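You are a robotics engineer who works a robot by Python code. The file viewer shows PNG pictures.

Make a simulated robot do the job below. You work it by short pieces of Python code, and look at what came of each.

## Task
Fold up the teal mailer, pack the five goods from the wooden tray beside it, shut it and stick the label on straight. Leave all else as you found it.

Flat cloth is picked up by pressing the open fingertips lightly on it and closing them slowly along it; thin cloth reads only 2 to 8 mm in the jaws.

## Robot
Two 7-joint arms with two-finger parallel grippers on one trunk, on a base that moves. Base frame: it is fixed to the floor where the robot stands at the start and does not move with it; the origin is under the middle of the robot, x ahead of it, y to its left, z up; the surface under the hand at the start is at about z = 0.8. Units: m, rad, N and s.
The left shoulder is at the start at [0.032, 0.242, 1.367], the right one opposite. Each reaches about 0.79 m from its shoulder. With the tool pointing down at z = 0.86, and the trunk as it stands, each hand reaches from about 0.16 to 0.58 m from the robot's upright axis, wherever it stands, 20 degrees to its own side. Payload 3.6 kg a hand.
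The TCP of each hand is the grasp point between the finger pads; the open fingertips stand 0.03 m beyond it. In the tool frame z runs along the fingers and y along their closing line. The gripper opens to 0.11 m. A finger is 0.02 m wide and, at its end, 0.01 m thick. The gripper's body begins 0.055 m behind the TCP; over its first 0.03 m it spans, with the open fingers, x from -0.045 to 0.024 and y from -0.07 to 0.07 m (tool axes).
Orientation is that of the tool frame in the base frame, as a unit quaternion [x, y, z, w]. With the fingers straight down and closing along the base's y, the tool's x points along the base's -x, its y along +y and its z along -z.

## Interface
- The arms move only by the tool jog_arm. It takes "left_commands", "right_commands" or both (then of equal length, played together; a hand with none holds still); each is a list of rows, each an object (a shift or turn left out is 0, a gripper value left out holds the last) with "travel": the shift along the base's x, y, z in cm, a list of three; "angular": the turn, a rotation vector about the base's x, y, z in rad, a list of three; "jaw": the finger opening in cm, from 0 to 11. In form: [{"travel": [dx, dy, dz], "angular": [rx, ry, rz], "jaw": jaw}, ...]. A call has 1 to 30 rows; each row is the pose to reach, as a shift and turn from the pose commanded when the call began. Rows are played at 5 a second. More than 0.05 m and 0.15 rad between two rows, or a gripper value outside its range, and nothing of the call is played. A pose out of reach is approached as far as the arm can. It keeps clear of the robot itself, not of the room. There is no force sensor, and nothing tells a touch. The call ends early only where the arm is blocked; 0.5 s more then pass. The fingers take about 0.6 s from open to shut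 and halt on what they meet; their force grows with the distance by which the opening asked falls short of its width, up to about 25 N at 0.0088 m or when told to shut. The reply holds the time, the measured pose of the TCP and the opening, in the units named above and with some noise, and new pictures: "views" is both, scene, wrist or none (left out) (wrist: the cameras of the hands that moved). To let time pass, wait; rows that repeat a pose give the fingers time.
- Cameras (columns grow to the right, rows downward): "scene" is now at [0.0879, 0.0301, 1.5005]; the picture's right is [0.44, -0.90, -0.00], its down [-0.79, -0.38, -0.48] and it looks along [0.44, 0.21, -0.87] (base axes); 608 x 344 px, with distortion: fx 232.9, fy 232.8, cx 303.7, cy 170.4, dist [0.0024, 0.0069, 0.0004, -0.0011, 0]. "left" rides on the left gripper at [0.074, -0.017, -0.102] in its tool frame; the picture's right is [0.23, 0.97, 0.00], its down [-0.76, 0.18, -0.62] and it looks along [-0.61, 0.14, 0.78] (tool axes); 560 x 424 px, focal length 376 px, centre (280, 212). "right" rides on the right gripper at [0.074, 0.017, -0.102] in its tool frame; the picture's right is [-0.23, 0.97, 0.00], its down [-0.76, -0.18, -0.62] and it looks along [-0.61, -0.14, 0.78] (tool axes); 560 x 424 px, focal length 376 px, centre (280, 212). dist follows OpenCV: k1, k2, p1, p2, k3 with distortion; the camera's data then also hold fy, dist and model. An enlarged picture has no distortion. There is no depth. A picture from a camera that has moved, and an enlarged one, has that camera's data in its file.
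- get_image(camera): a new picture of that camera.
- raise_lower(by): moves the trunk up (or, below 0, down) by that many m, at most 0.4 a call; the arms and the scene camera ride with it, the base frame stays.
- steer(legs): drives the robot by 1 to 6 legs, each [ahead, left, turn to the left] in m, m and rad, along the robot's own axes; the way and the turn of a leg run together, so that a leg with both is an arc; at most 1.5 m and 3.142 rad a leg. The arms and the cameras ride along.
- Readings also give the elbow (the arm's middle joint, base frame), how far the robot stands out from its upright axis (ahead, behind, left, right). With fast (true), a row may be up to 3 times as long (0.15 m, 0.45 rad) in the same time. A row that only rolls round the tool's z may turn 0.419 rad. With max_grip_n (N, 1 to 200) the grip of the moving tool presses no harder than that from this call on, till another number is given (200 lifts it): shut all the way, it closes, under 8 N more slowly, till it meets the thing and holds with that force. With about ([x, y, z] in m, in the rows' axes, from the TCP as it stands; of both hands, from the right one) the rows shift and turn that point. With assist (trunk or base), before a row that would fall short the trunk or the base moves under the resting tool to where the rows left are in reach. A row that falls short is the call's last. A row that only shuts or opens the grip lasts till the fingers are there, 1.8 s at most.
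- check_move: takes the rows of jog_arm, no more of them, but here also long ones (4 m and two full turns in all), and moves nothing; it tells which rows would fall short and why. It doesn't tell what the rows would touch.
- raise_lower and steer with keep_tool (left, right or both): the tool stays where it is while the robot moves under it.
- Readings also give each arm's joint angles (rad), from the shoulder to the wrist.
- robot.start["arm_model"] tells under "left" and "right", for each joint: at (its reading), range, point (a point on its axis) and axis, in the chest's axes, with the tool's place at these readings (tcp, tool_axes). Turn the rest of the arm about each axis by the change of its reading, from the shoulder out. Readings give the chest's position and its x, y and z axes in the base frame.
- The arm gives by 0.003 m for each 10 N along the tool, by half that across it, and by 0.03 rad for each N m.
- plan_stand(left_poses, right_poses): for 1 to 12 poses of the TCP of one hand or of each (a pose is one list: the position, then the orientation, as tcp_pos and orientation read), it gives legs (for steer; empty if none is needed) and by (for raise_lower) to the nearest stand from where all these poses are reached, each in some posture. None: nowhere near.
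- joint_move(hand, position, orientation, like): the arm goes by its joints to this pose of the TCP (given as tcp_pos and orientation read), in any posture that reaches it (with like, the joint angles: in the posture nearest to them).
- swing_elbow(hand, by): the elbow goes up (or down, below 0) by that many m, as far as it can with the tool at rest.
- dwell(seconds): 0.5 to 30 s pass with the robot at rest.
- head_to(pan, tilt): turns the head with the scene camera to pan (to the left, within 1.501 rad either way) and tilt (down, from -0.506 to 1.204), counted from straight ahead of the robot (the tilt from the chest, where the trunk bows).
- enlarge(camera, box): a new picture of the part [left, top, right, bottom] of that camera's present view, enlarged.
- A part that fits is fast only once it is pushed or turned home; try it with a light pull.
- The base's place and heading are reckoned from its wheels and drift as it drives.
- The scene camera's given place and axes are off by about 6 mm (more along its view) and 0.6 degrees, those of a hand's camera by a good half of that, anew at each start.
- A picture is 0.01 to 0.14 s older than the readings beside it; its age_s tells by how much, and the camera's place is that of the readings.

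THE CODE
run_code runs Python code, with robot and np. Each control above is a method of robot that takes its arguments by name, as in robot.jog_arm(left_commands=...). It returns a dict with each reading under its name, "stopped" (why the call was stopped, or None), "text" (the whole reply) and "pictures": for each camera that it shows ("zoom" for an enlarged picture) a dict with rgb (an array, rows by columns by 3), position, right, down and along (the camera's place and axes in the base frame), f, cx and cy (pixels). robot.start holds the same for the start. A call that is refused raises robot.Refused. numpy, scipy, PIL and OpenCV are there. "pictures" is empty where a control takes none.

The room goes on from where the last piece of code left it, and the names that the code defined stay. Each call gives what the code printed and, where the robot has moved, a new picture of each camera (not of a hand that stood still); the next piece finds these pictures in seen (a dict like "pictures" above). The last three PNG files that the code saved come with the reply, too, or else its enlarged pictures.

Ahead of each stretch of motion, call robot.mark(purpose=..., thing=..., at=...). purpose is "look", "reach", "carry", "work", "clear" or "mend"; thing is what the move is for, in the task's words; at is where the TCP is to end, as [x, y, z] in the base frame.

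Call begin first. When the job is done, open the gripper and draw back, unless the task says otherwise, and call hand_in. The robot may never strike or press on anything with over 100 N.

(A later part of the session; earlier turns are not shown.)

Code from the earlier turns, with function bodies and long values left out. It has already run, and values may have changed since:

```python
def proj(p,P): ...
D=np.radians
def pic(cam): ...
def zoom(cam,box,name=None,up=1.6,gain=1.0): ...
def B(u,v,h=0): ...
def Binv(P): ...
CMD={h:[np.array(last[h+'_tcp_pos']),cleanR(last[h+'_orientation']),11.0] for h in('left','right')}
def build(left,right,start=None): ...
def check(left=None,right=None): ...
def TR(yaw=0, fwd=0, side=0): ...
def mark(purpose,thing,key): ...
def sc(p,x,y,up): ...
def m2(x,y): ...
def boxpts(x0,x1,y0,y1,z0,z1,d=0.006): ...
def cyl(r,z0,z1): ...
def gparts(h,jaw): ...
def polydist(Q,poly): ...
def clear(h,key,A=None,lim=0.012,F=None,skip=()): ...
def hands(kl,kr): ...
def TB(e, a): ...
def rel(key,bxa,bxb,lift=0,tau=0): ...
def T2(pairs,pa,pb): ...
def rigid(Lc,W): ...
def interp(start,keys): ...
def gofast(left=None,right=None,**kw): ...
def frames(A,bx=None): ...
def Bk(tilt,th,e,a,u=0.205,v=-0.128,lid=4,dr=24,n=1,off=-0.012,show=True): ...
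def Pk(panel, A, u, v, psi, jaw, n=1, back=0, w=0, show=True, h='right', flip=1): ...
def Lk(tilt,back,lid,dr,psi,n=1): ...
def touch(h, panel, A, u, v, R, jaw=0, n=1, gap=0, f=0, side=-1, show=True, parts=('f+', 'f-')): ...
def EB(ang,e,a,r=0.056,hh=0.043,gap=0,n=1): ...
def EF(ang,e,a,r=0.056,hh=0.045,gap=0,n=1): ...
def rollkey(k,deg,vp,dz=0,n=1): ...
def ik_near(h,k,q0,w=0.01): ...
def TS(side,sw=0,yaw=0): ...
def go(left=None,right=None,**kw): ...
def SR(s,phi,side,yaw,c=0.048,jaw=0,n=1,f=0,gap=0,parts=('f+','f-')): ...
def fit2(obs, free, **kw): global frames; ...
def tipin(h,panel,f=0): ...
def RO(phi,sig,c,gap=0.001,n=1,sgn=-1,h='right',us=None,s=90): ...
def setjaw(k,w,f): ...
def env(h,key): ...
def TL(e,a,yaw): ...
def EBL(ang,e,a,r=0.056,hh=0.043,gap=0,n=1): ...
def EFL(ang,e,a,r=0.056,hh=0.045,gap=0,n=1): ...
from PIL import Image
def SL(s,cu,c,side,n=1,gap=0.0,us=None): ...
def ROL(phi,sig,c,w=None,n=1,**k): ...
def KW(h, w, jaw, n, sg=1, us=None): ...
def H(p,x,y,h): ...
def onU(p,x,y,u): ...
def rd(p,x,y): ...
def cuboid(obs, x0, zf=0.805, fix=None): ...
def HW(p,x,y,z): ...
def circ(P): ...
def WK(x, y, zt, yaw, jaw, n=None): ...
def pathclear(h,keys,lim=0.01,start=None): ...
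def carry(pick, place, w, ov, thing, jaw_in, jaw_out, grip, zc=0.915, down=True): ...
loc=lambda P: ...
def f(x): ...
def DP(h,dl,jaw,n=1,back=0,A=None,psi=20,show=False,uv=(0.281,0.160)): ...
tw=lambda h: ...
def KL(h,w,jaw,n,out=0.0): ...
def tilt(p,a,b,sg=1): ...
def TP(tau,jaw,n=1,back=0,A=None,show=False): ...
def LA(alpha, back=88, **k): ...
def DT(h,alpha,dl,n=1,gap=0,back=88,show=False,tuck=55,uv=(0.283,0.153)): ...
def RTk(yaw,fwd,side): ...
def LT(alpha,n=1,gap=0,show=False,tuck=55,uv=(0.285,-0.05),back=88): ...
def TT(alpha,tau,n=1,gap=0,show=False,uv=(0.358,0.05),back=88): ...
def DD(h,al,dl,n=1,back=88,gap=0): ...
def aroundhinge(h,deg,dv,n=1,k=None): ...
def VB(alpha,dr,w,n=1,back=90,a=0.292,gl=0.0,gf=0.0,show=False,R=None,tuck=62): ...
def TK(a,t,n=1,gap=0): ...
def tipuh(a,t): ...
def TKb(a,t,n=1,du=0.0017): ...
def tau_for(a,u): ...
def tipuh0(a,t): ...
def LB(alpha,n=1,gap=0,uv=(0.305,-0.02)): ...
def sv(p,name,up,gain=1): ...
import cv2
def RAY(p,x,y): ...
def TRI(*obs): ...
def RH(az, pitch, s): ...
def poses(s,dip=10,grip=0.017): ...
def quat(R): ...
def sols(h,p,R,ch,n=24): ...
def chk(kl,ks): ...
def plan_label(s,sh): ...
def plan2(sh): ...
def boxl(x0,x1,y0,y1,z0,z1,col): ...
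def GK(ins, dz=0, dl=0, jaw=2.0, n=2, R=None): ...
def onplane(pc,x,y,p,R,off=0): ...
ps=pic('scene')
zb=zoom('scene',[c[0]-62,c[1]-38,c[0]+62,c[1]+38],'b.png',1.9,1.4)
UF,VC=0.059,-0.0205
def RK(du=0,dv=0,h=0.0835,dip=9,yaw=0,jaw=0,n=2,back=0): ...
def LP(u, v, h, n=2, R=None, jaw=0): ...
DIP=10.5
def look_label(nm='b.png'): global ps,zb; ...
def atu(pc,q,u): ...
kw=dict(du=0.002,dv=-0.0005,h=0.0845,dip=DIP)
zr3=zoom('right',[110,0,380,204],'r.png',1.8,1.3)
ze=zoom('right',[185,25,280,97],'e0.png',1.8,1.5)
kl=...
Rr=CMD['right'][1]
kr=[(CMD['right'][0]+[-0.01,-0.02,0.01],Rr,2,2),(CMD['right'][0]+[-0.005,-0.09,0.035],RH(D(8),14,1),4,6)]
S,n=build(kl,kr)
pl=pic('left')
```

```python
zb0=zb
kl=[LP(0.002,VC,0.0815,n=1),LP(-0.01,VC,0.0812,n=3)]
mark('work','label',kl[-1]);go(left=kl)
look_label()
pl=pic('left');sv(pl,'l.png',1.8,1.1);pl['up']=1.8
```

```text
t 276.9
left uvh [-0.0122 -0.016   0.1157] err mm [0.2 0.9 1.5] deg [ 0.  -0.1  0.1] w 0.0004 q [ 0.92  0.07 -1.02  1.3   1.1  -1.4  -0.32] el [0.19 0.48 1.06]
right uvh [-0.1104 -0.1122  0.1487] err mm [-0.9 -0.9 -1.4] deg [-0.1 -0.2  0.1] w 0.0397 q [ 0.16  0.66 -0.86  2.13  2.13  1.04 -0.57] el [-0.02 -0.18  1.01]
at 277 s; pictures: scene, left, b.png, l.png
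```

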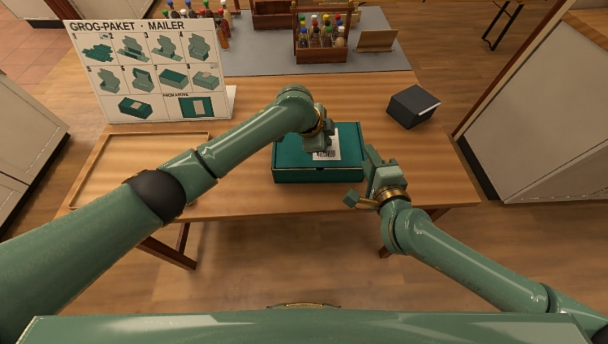

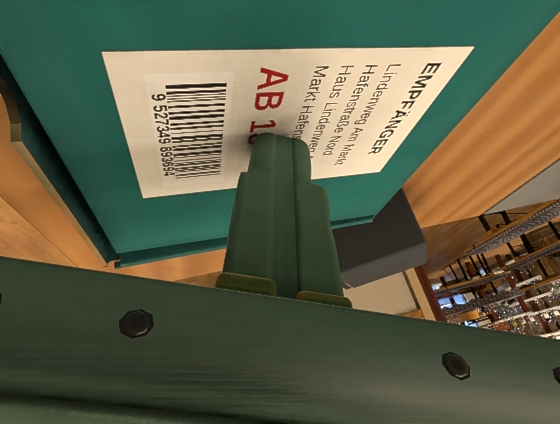

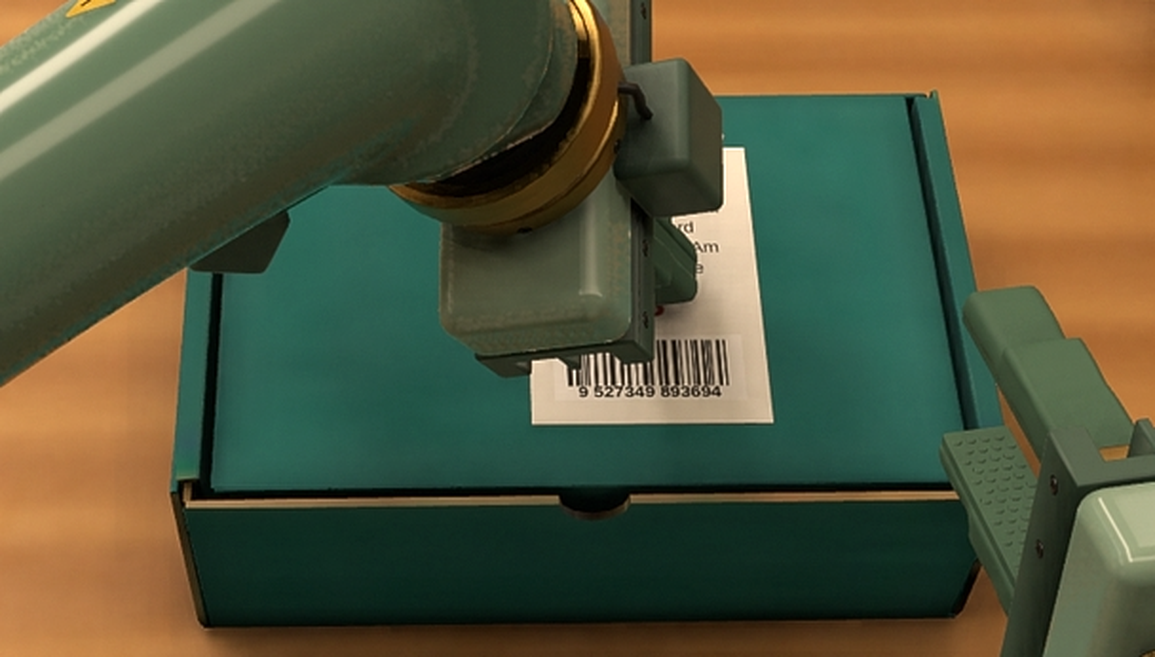

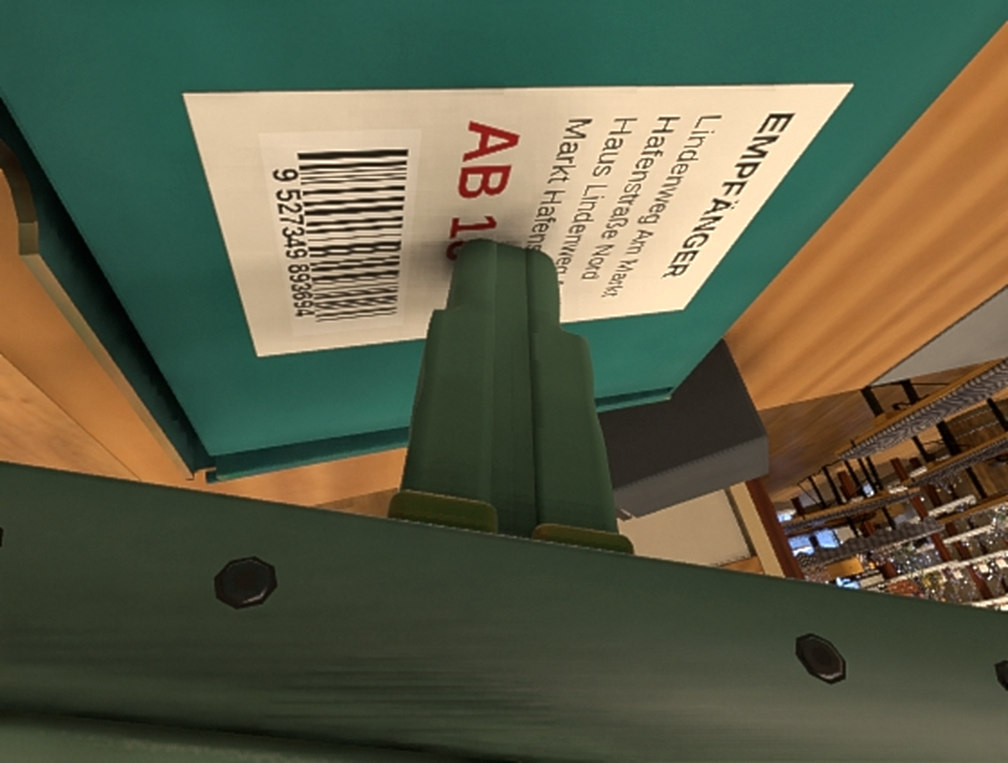

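```python
kl=[LP(-0.042,VC,0.0802,n=4),LP(-0.042,VC,0.078,n=2)]
mark('work','label',kl[-1]);go(left=kl)
Rend=TR(-100,18,-25)
kl=[LP(-0.042,VC+0.005,0.10,n=1),LP(-0.06,0.10,0.17,n=4,jaw=5),LP(-0.09,0.24,0.20,n=4,jaw=8)]
kr=[(CMD['right'][0],CMD['right'][1],4,1),(np.array([0.33,-0.03,0.99]),RH(D(14),20,1),8,6)]
S,n=build(kl,kr);print([hands(a,b) for a,b in zip(S['left'],S['right'])],[clear('right',k) for k in S['right']],[clear('left',k) for k in S['left']])
check(left=kl,right=kr)
print([np.round(k[0],3) for k in kl])
```

```text
t 278.2
left uvh [-0.0442 -0.0158  0.1147] err mm [0.2 1.1 3.7] deg [-0.1 -0.4  0.2] w 0.0004 q [ 0.86  0.12 -1.05  1.45  1.06 -1.45 -0.21] el [0.17 0.49 1.04]
right uvh [-0.1109 -0.1119  0.1492] err mm [-1.4 -0.6 -0.9] deg [-0.1 -0.2  0.1] w 0.0397 q [ 0.16  0.66 -0.86  2.14  2.13  1.04 -0.57] el [-0.02 -0.18  1.  ]
[63, 95, 133, 175, 221, 272, 324, 356, 385] [{}, {}, {}, {}, {}, {}, {}, {}, {}] [{}, {}, {}, {}, {}, {}, {}, {}, {}]
9 rows; every row is in reach
[array([0.397, 0.181, 0.933]), array([0.402, 0.296, 1.012]), array([0.385, 0.435, 1.047])]
at 278 s; pictures: scene, left
```

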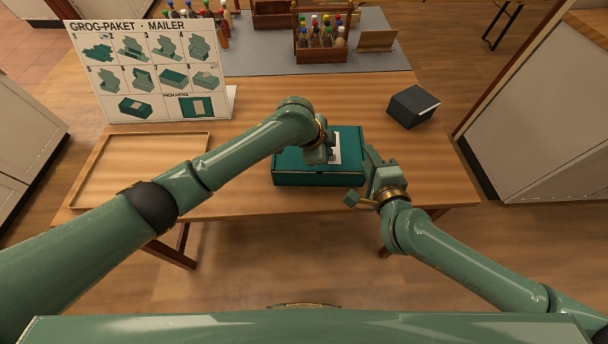

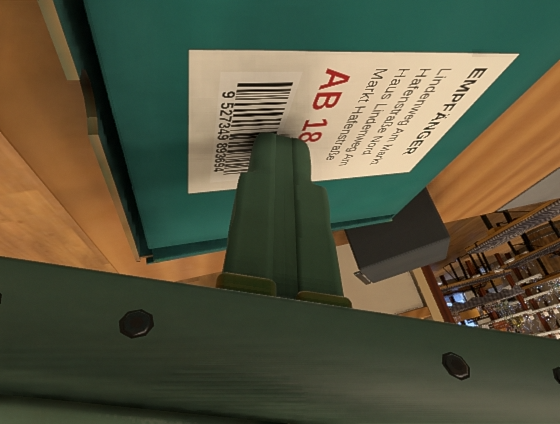

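```python
mark('clear','label',kl[-1]);go(left=kl,right=kr)
look_label()
pl=pic('left');sv(pl,'l.png',1.8,1.2);pl['up']=1.8
pr=pic('right');sv(pr,'r.png',1.8,1.3);pr['up']=1.8
```

```text
t 280.5
left uvh [-0.0577  0.2424  0.2489] err mm [-2.8 -0.1  1.9] deg [-0.3  0.1  0.2] w 0.0805 q [ 0.87  0.82 -0.7   1.96  1.72 -1.71 -0.31] el [0.12 0.7  1.12]
right uvh [-0.1132 -0.2202  0.1885] err mm [-1.5  2.6 -1.5] deg [ 0.2 -0.   0.1] w 0.0803 q [ 0.17  1.18 -0.74  2.28  2.54  0.8  -0.35] el [-0.03 -0.28  1.12]
at 280 s; pictures: scene, right, left, b.png, l.png, r.png
```

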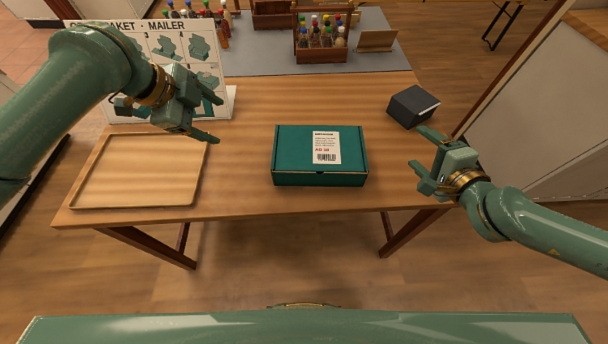

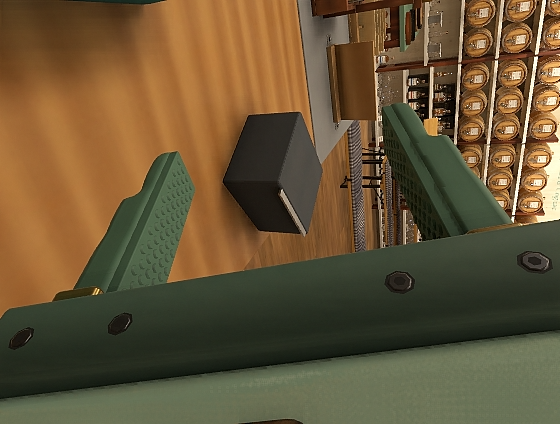

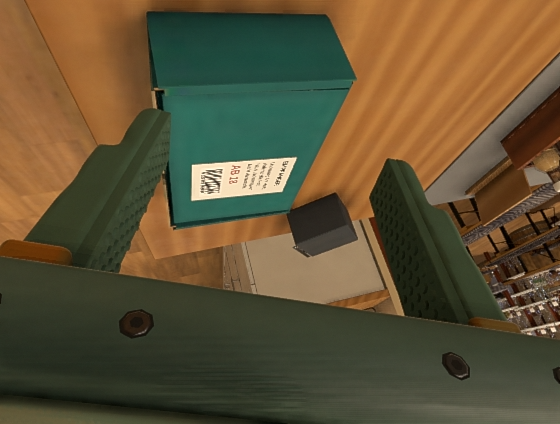

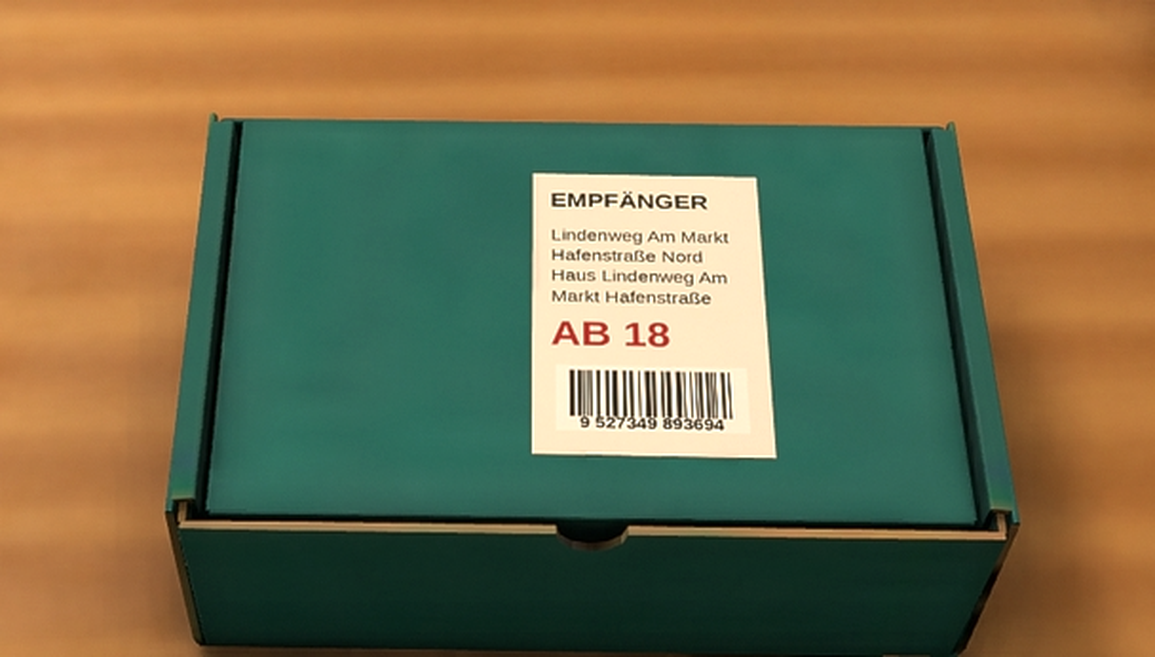

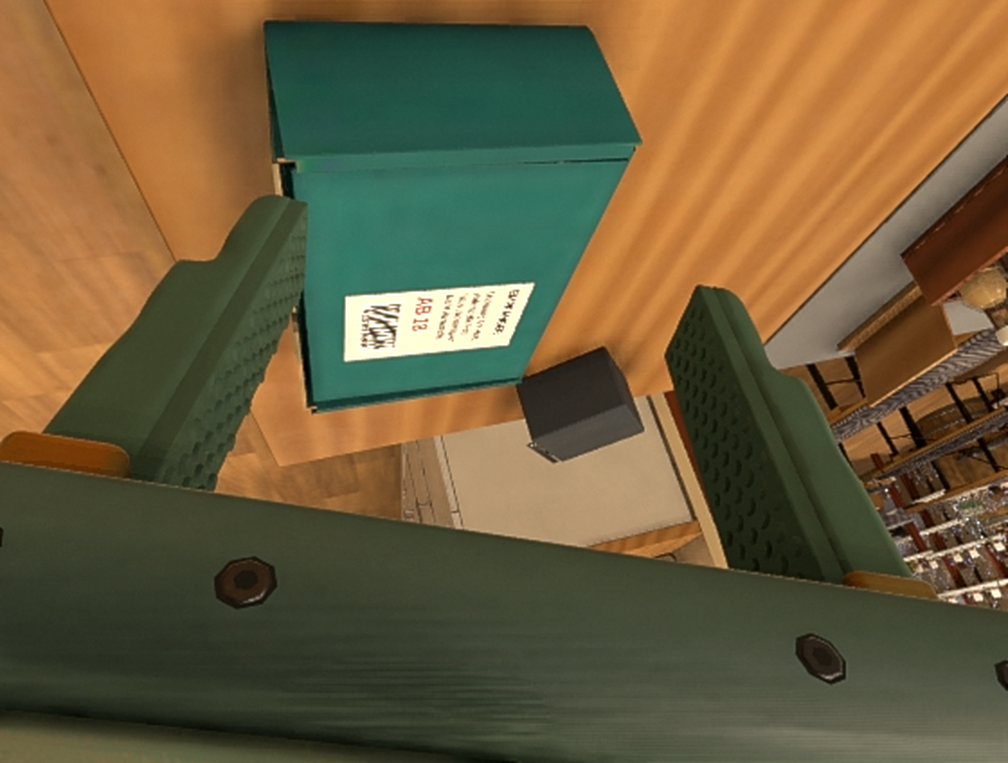

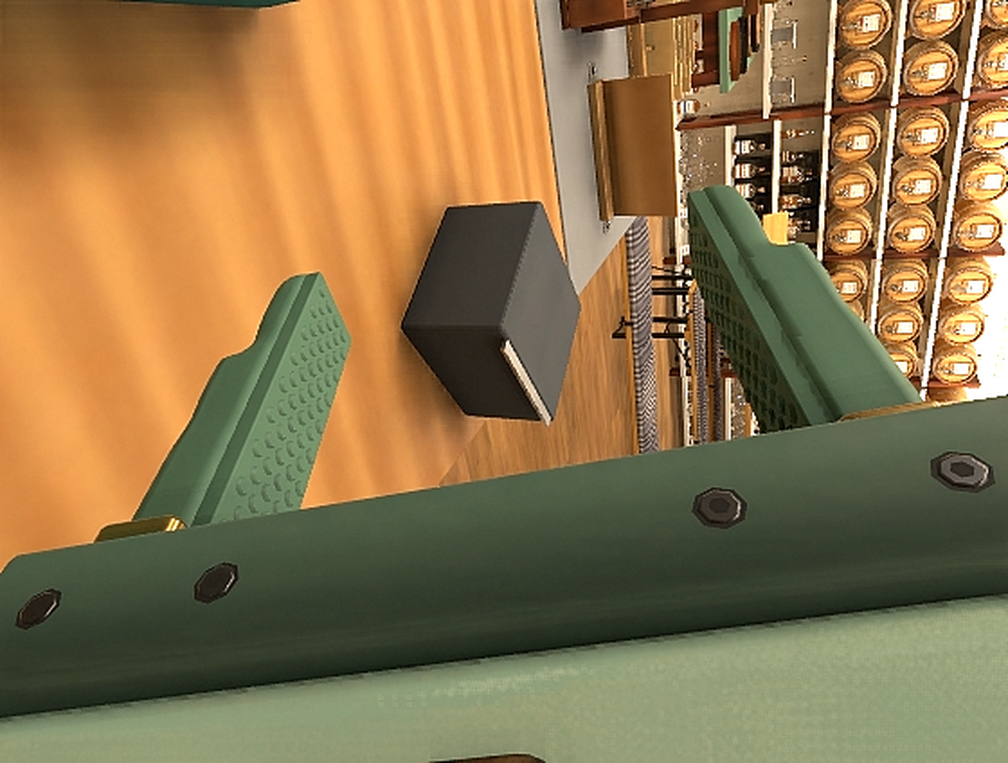

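```python
src=np.float32([[207,513],[976,522],[922,129],[243,121]]);dst=np.float32([[-0.0807,0.1178],[-0.0807,-0.1178],[0.0807,-0.1178],[0.0807,0.1178]])
Hm=cv2.getPerspectiveTransform(src,dst);Lq=cv2.perspectiveTransform(np.float32([[[532,453],[776,458],[756,178],[533,173]]]),Hm)[0];print(Lq.round(4))
ev=Lq[0]-Lq[1]+Lq[3]-Lq[2];eu=Lq[3]-Lq[0]+Lq[2]-Lq[1];print('label centre on lid',Lq.mean(0).round(4),'skew',np.degrees(np.arctan2(-ev[0],ev[1])).round(2),np.degrees(np.arctan2(eu[1],eu[0])).round(2))
for nm,a,b in(('near L',(532,453),(345,296)),('near R',(776,458),(345,361)),('far R',(756,178),(507,345)),('far L',(533,173),(535,282))):
    t=TRI((zb,*a),(pl,*b));print(nm,Binv(t[0]).round(4),t[1])
s0=robot.start['pictures']['scene']['rgb'];s1=pic('scene')['rgb']
Image.fromarray(np.vstack([s0,s1])).resize((1094,1238),Image.LANCZOS).save('cmp.png')
c=proj(ps,[B(-0.01,0,0.05)])[0];zoom('scene',[c[0]-62,c[1]-38,c[0]+62,c[1]+42],'b.png',1.9,1.6)
zoom('left',[120,0,380,240],'l.png',2,1.4);None
```

```text
[[-0.0571  0.0181]
 [-0.0579 -0.058 ]
 [ 0.0574 -0.0588]
 [ 0.0584  0.0173]]
label centre on lid [ 0.0002 -0.0203] skew -0.71 -0.4
near L [-0.0652  0.0187  0.0797] [0.7, 0.7]
near R [-0.0677 -0.0576  0.0797] [0.3, 0.3]
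far R [ 0.0458 -0.0618  0.0833] [0.4, 0.4]
far L [0.0498 0.0141 0.0826] [0.4, 0.4]
at 280 s; pictures: cmp.png, b.png, l.png
```

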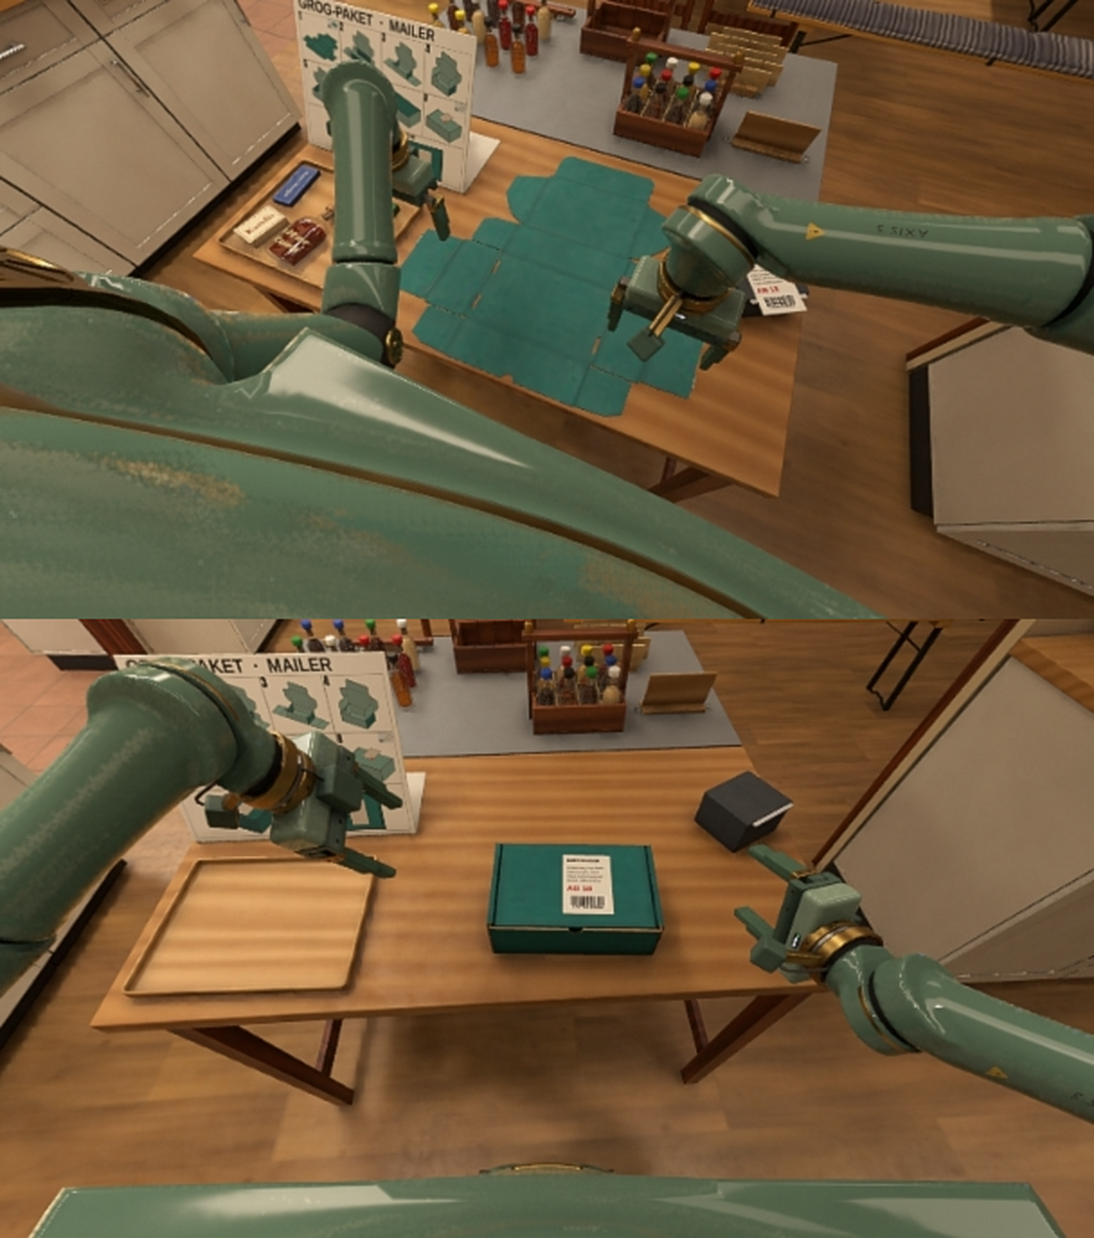

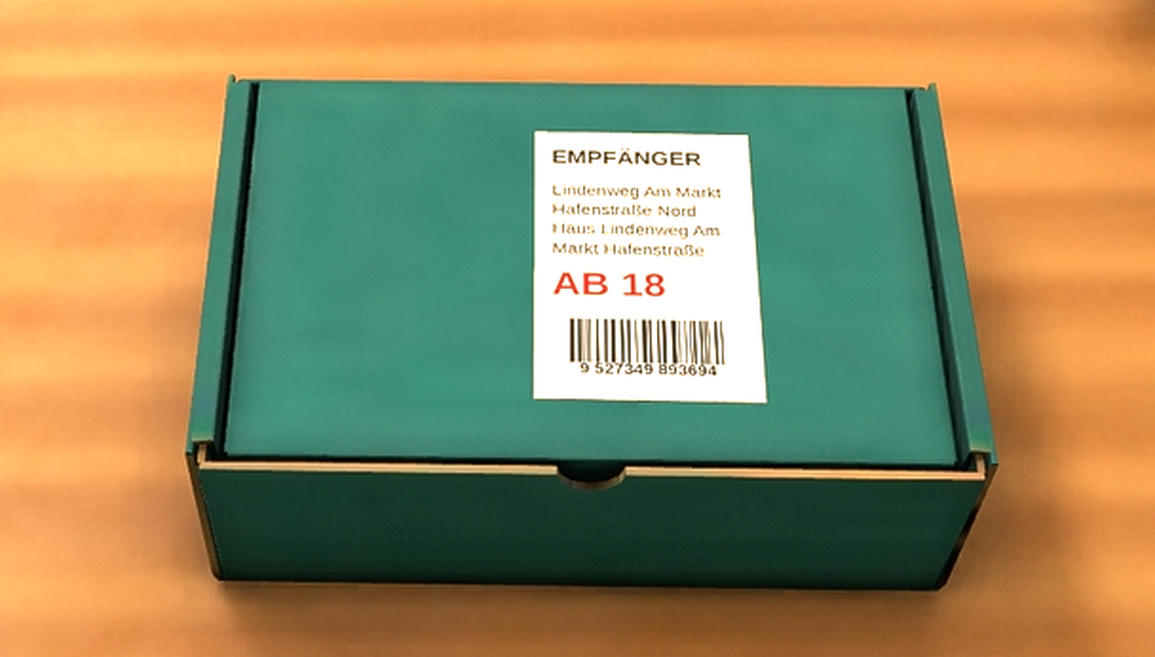

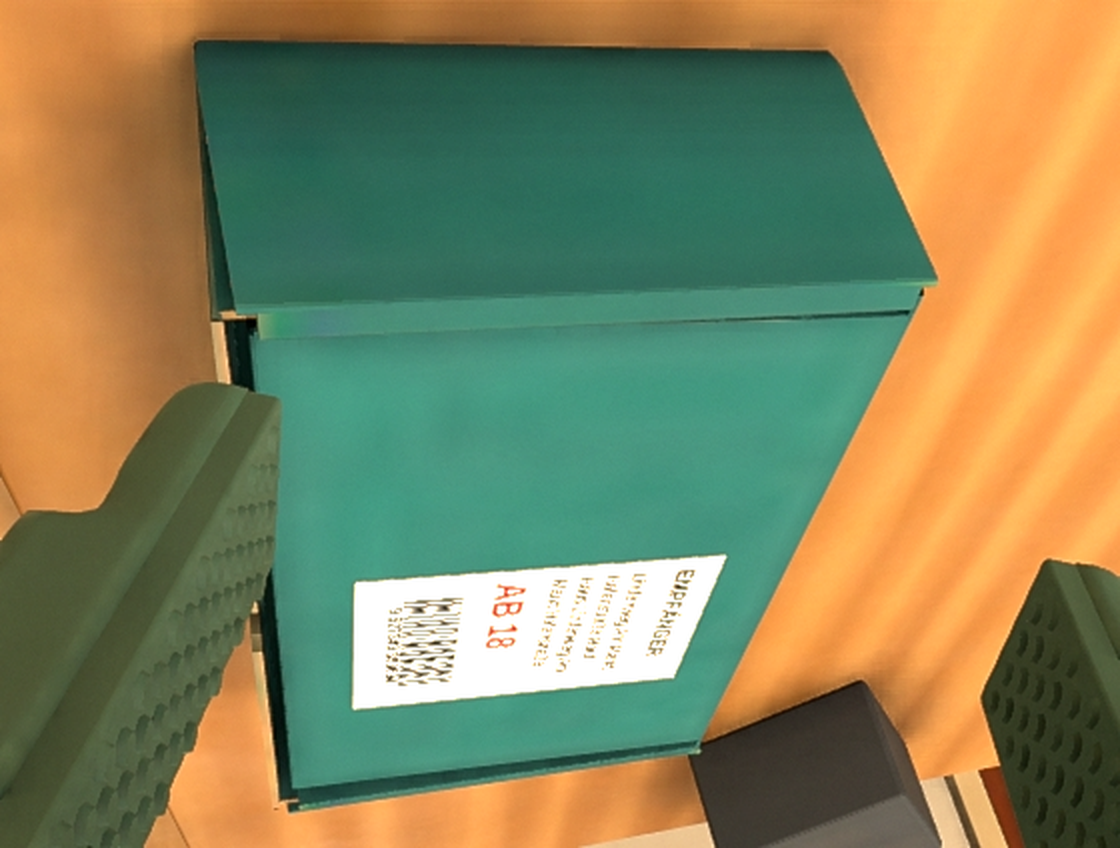

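Request:
hand_in()

```text
Handed in.
```

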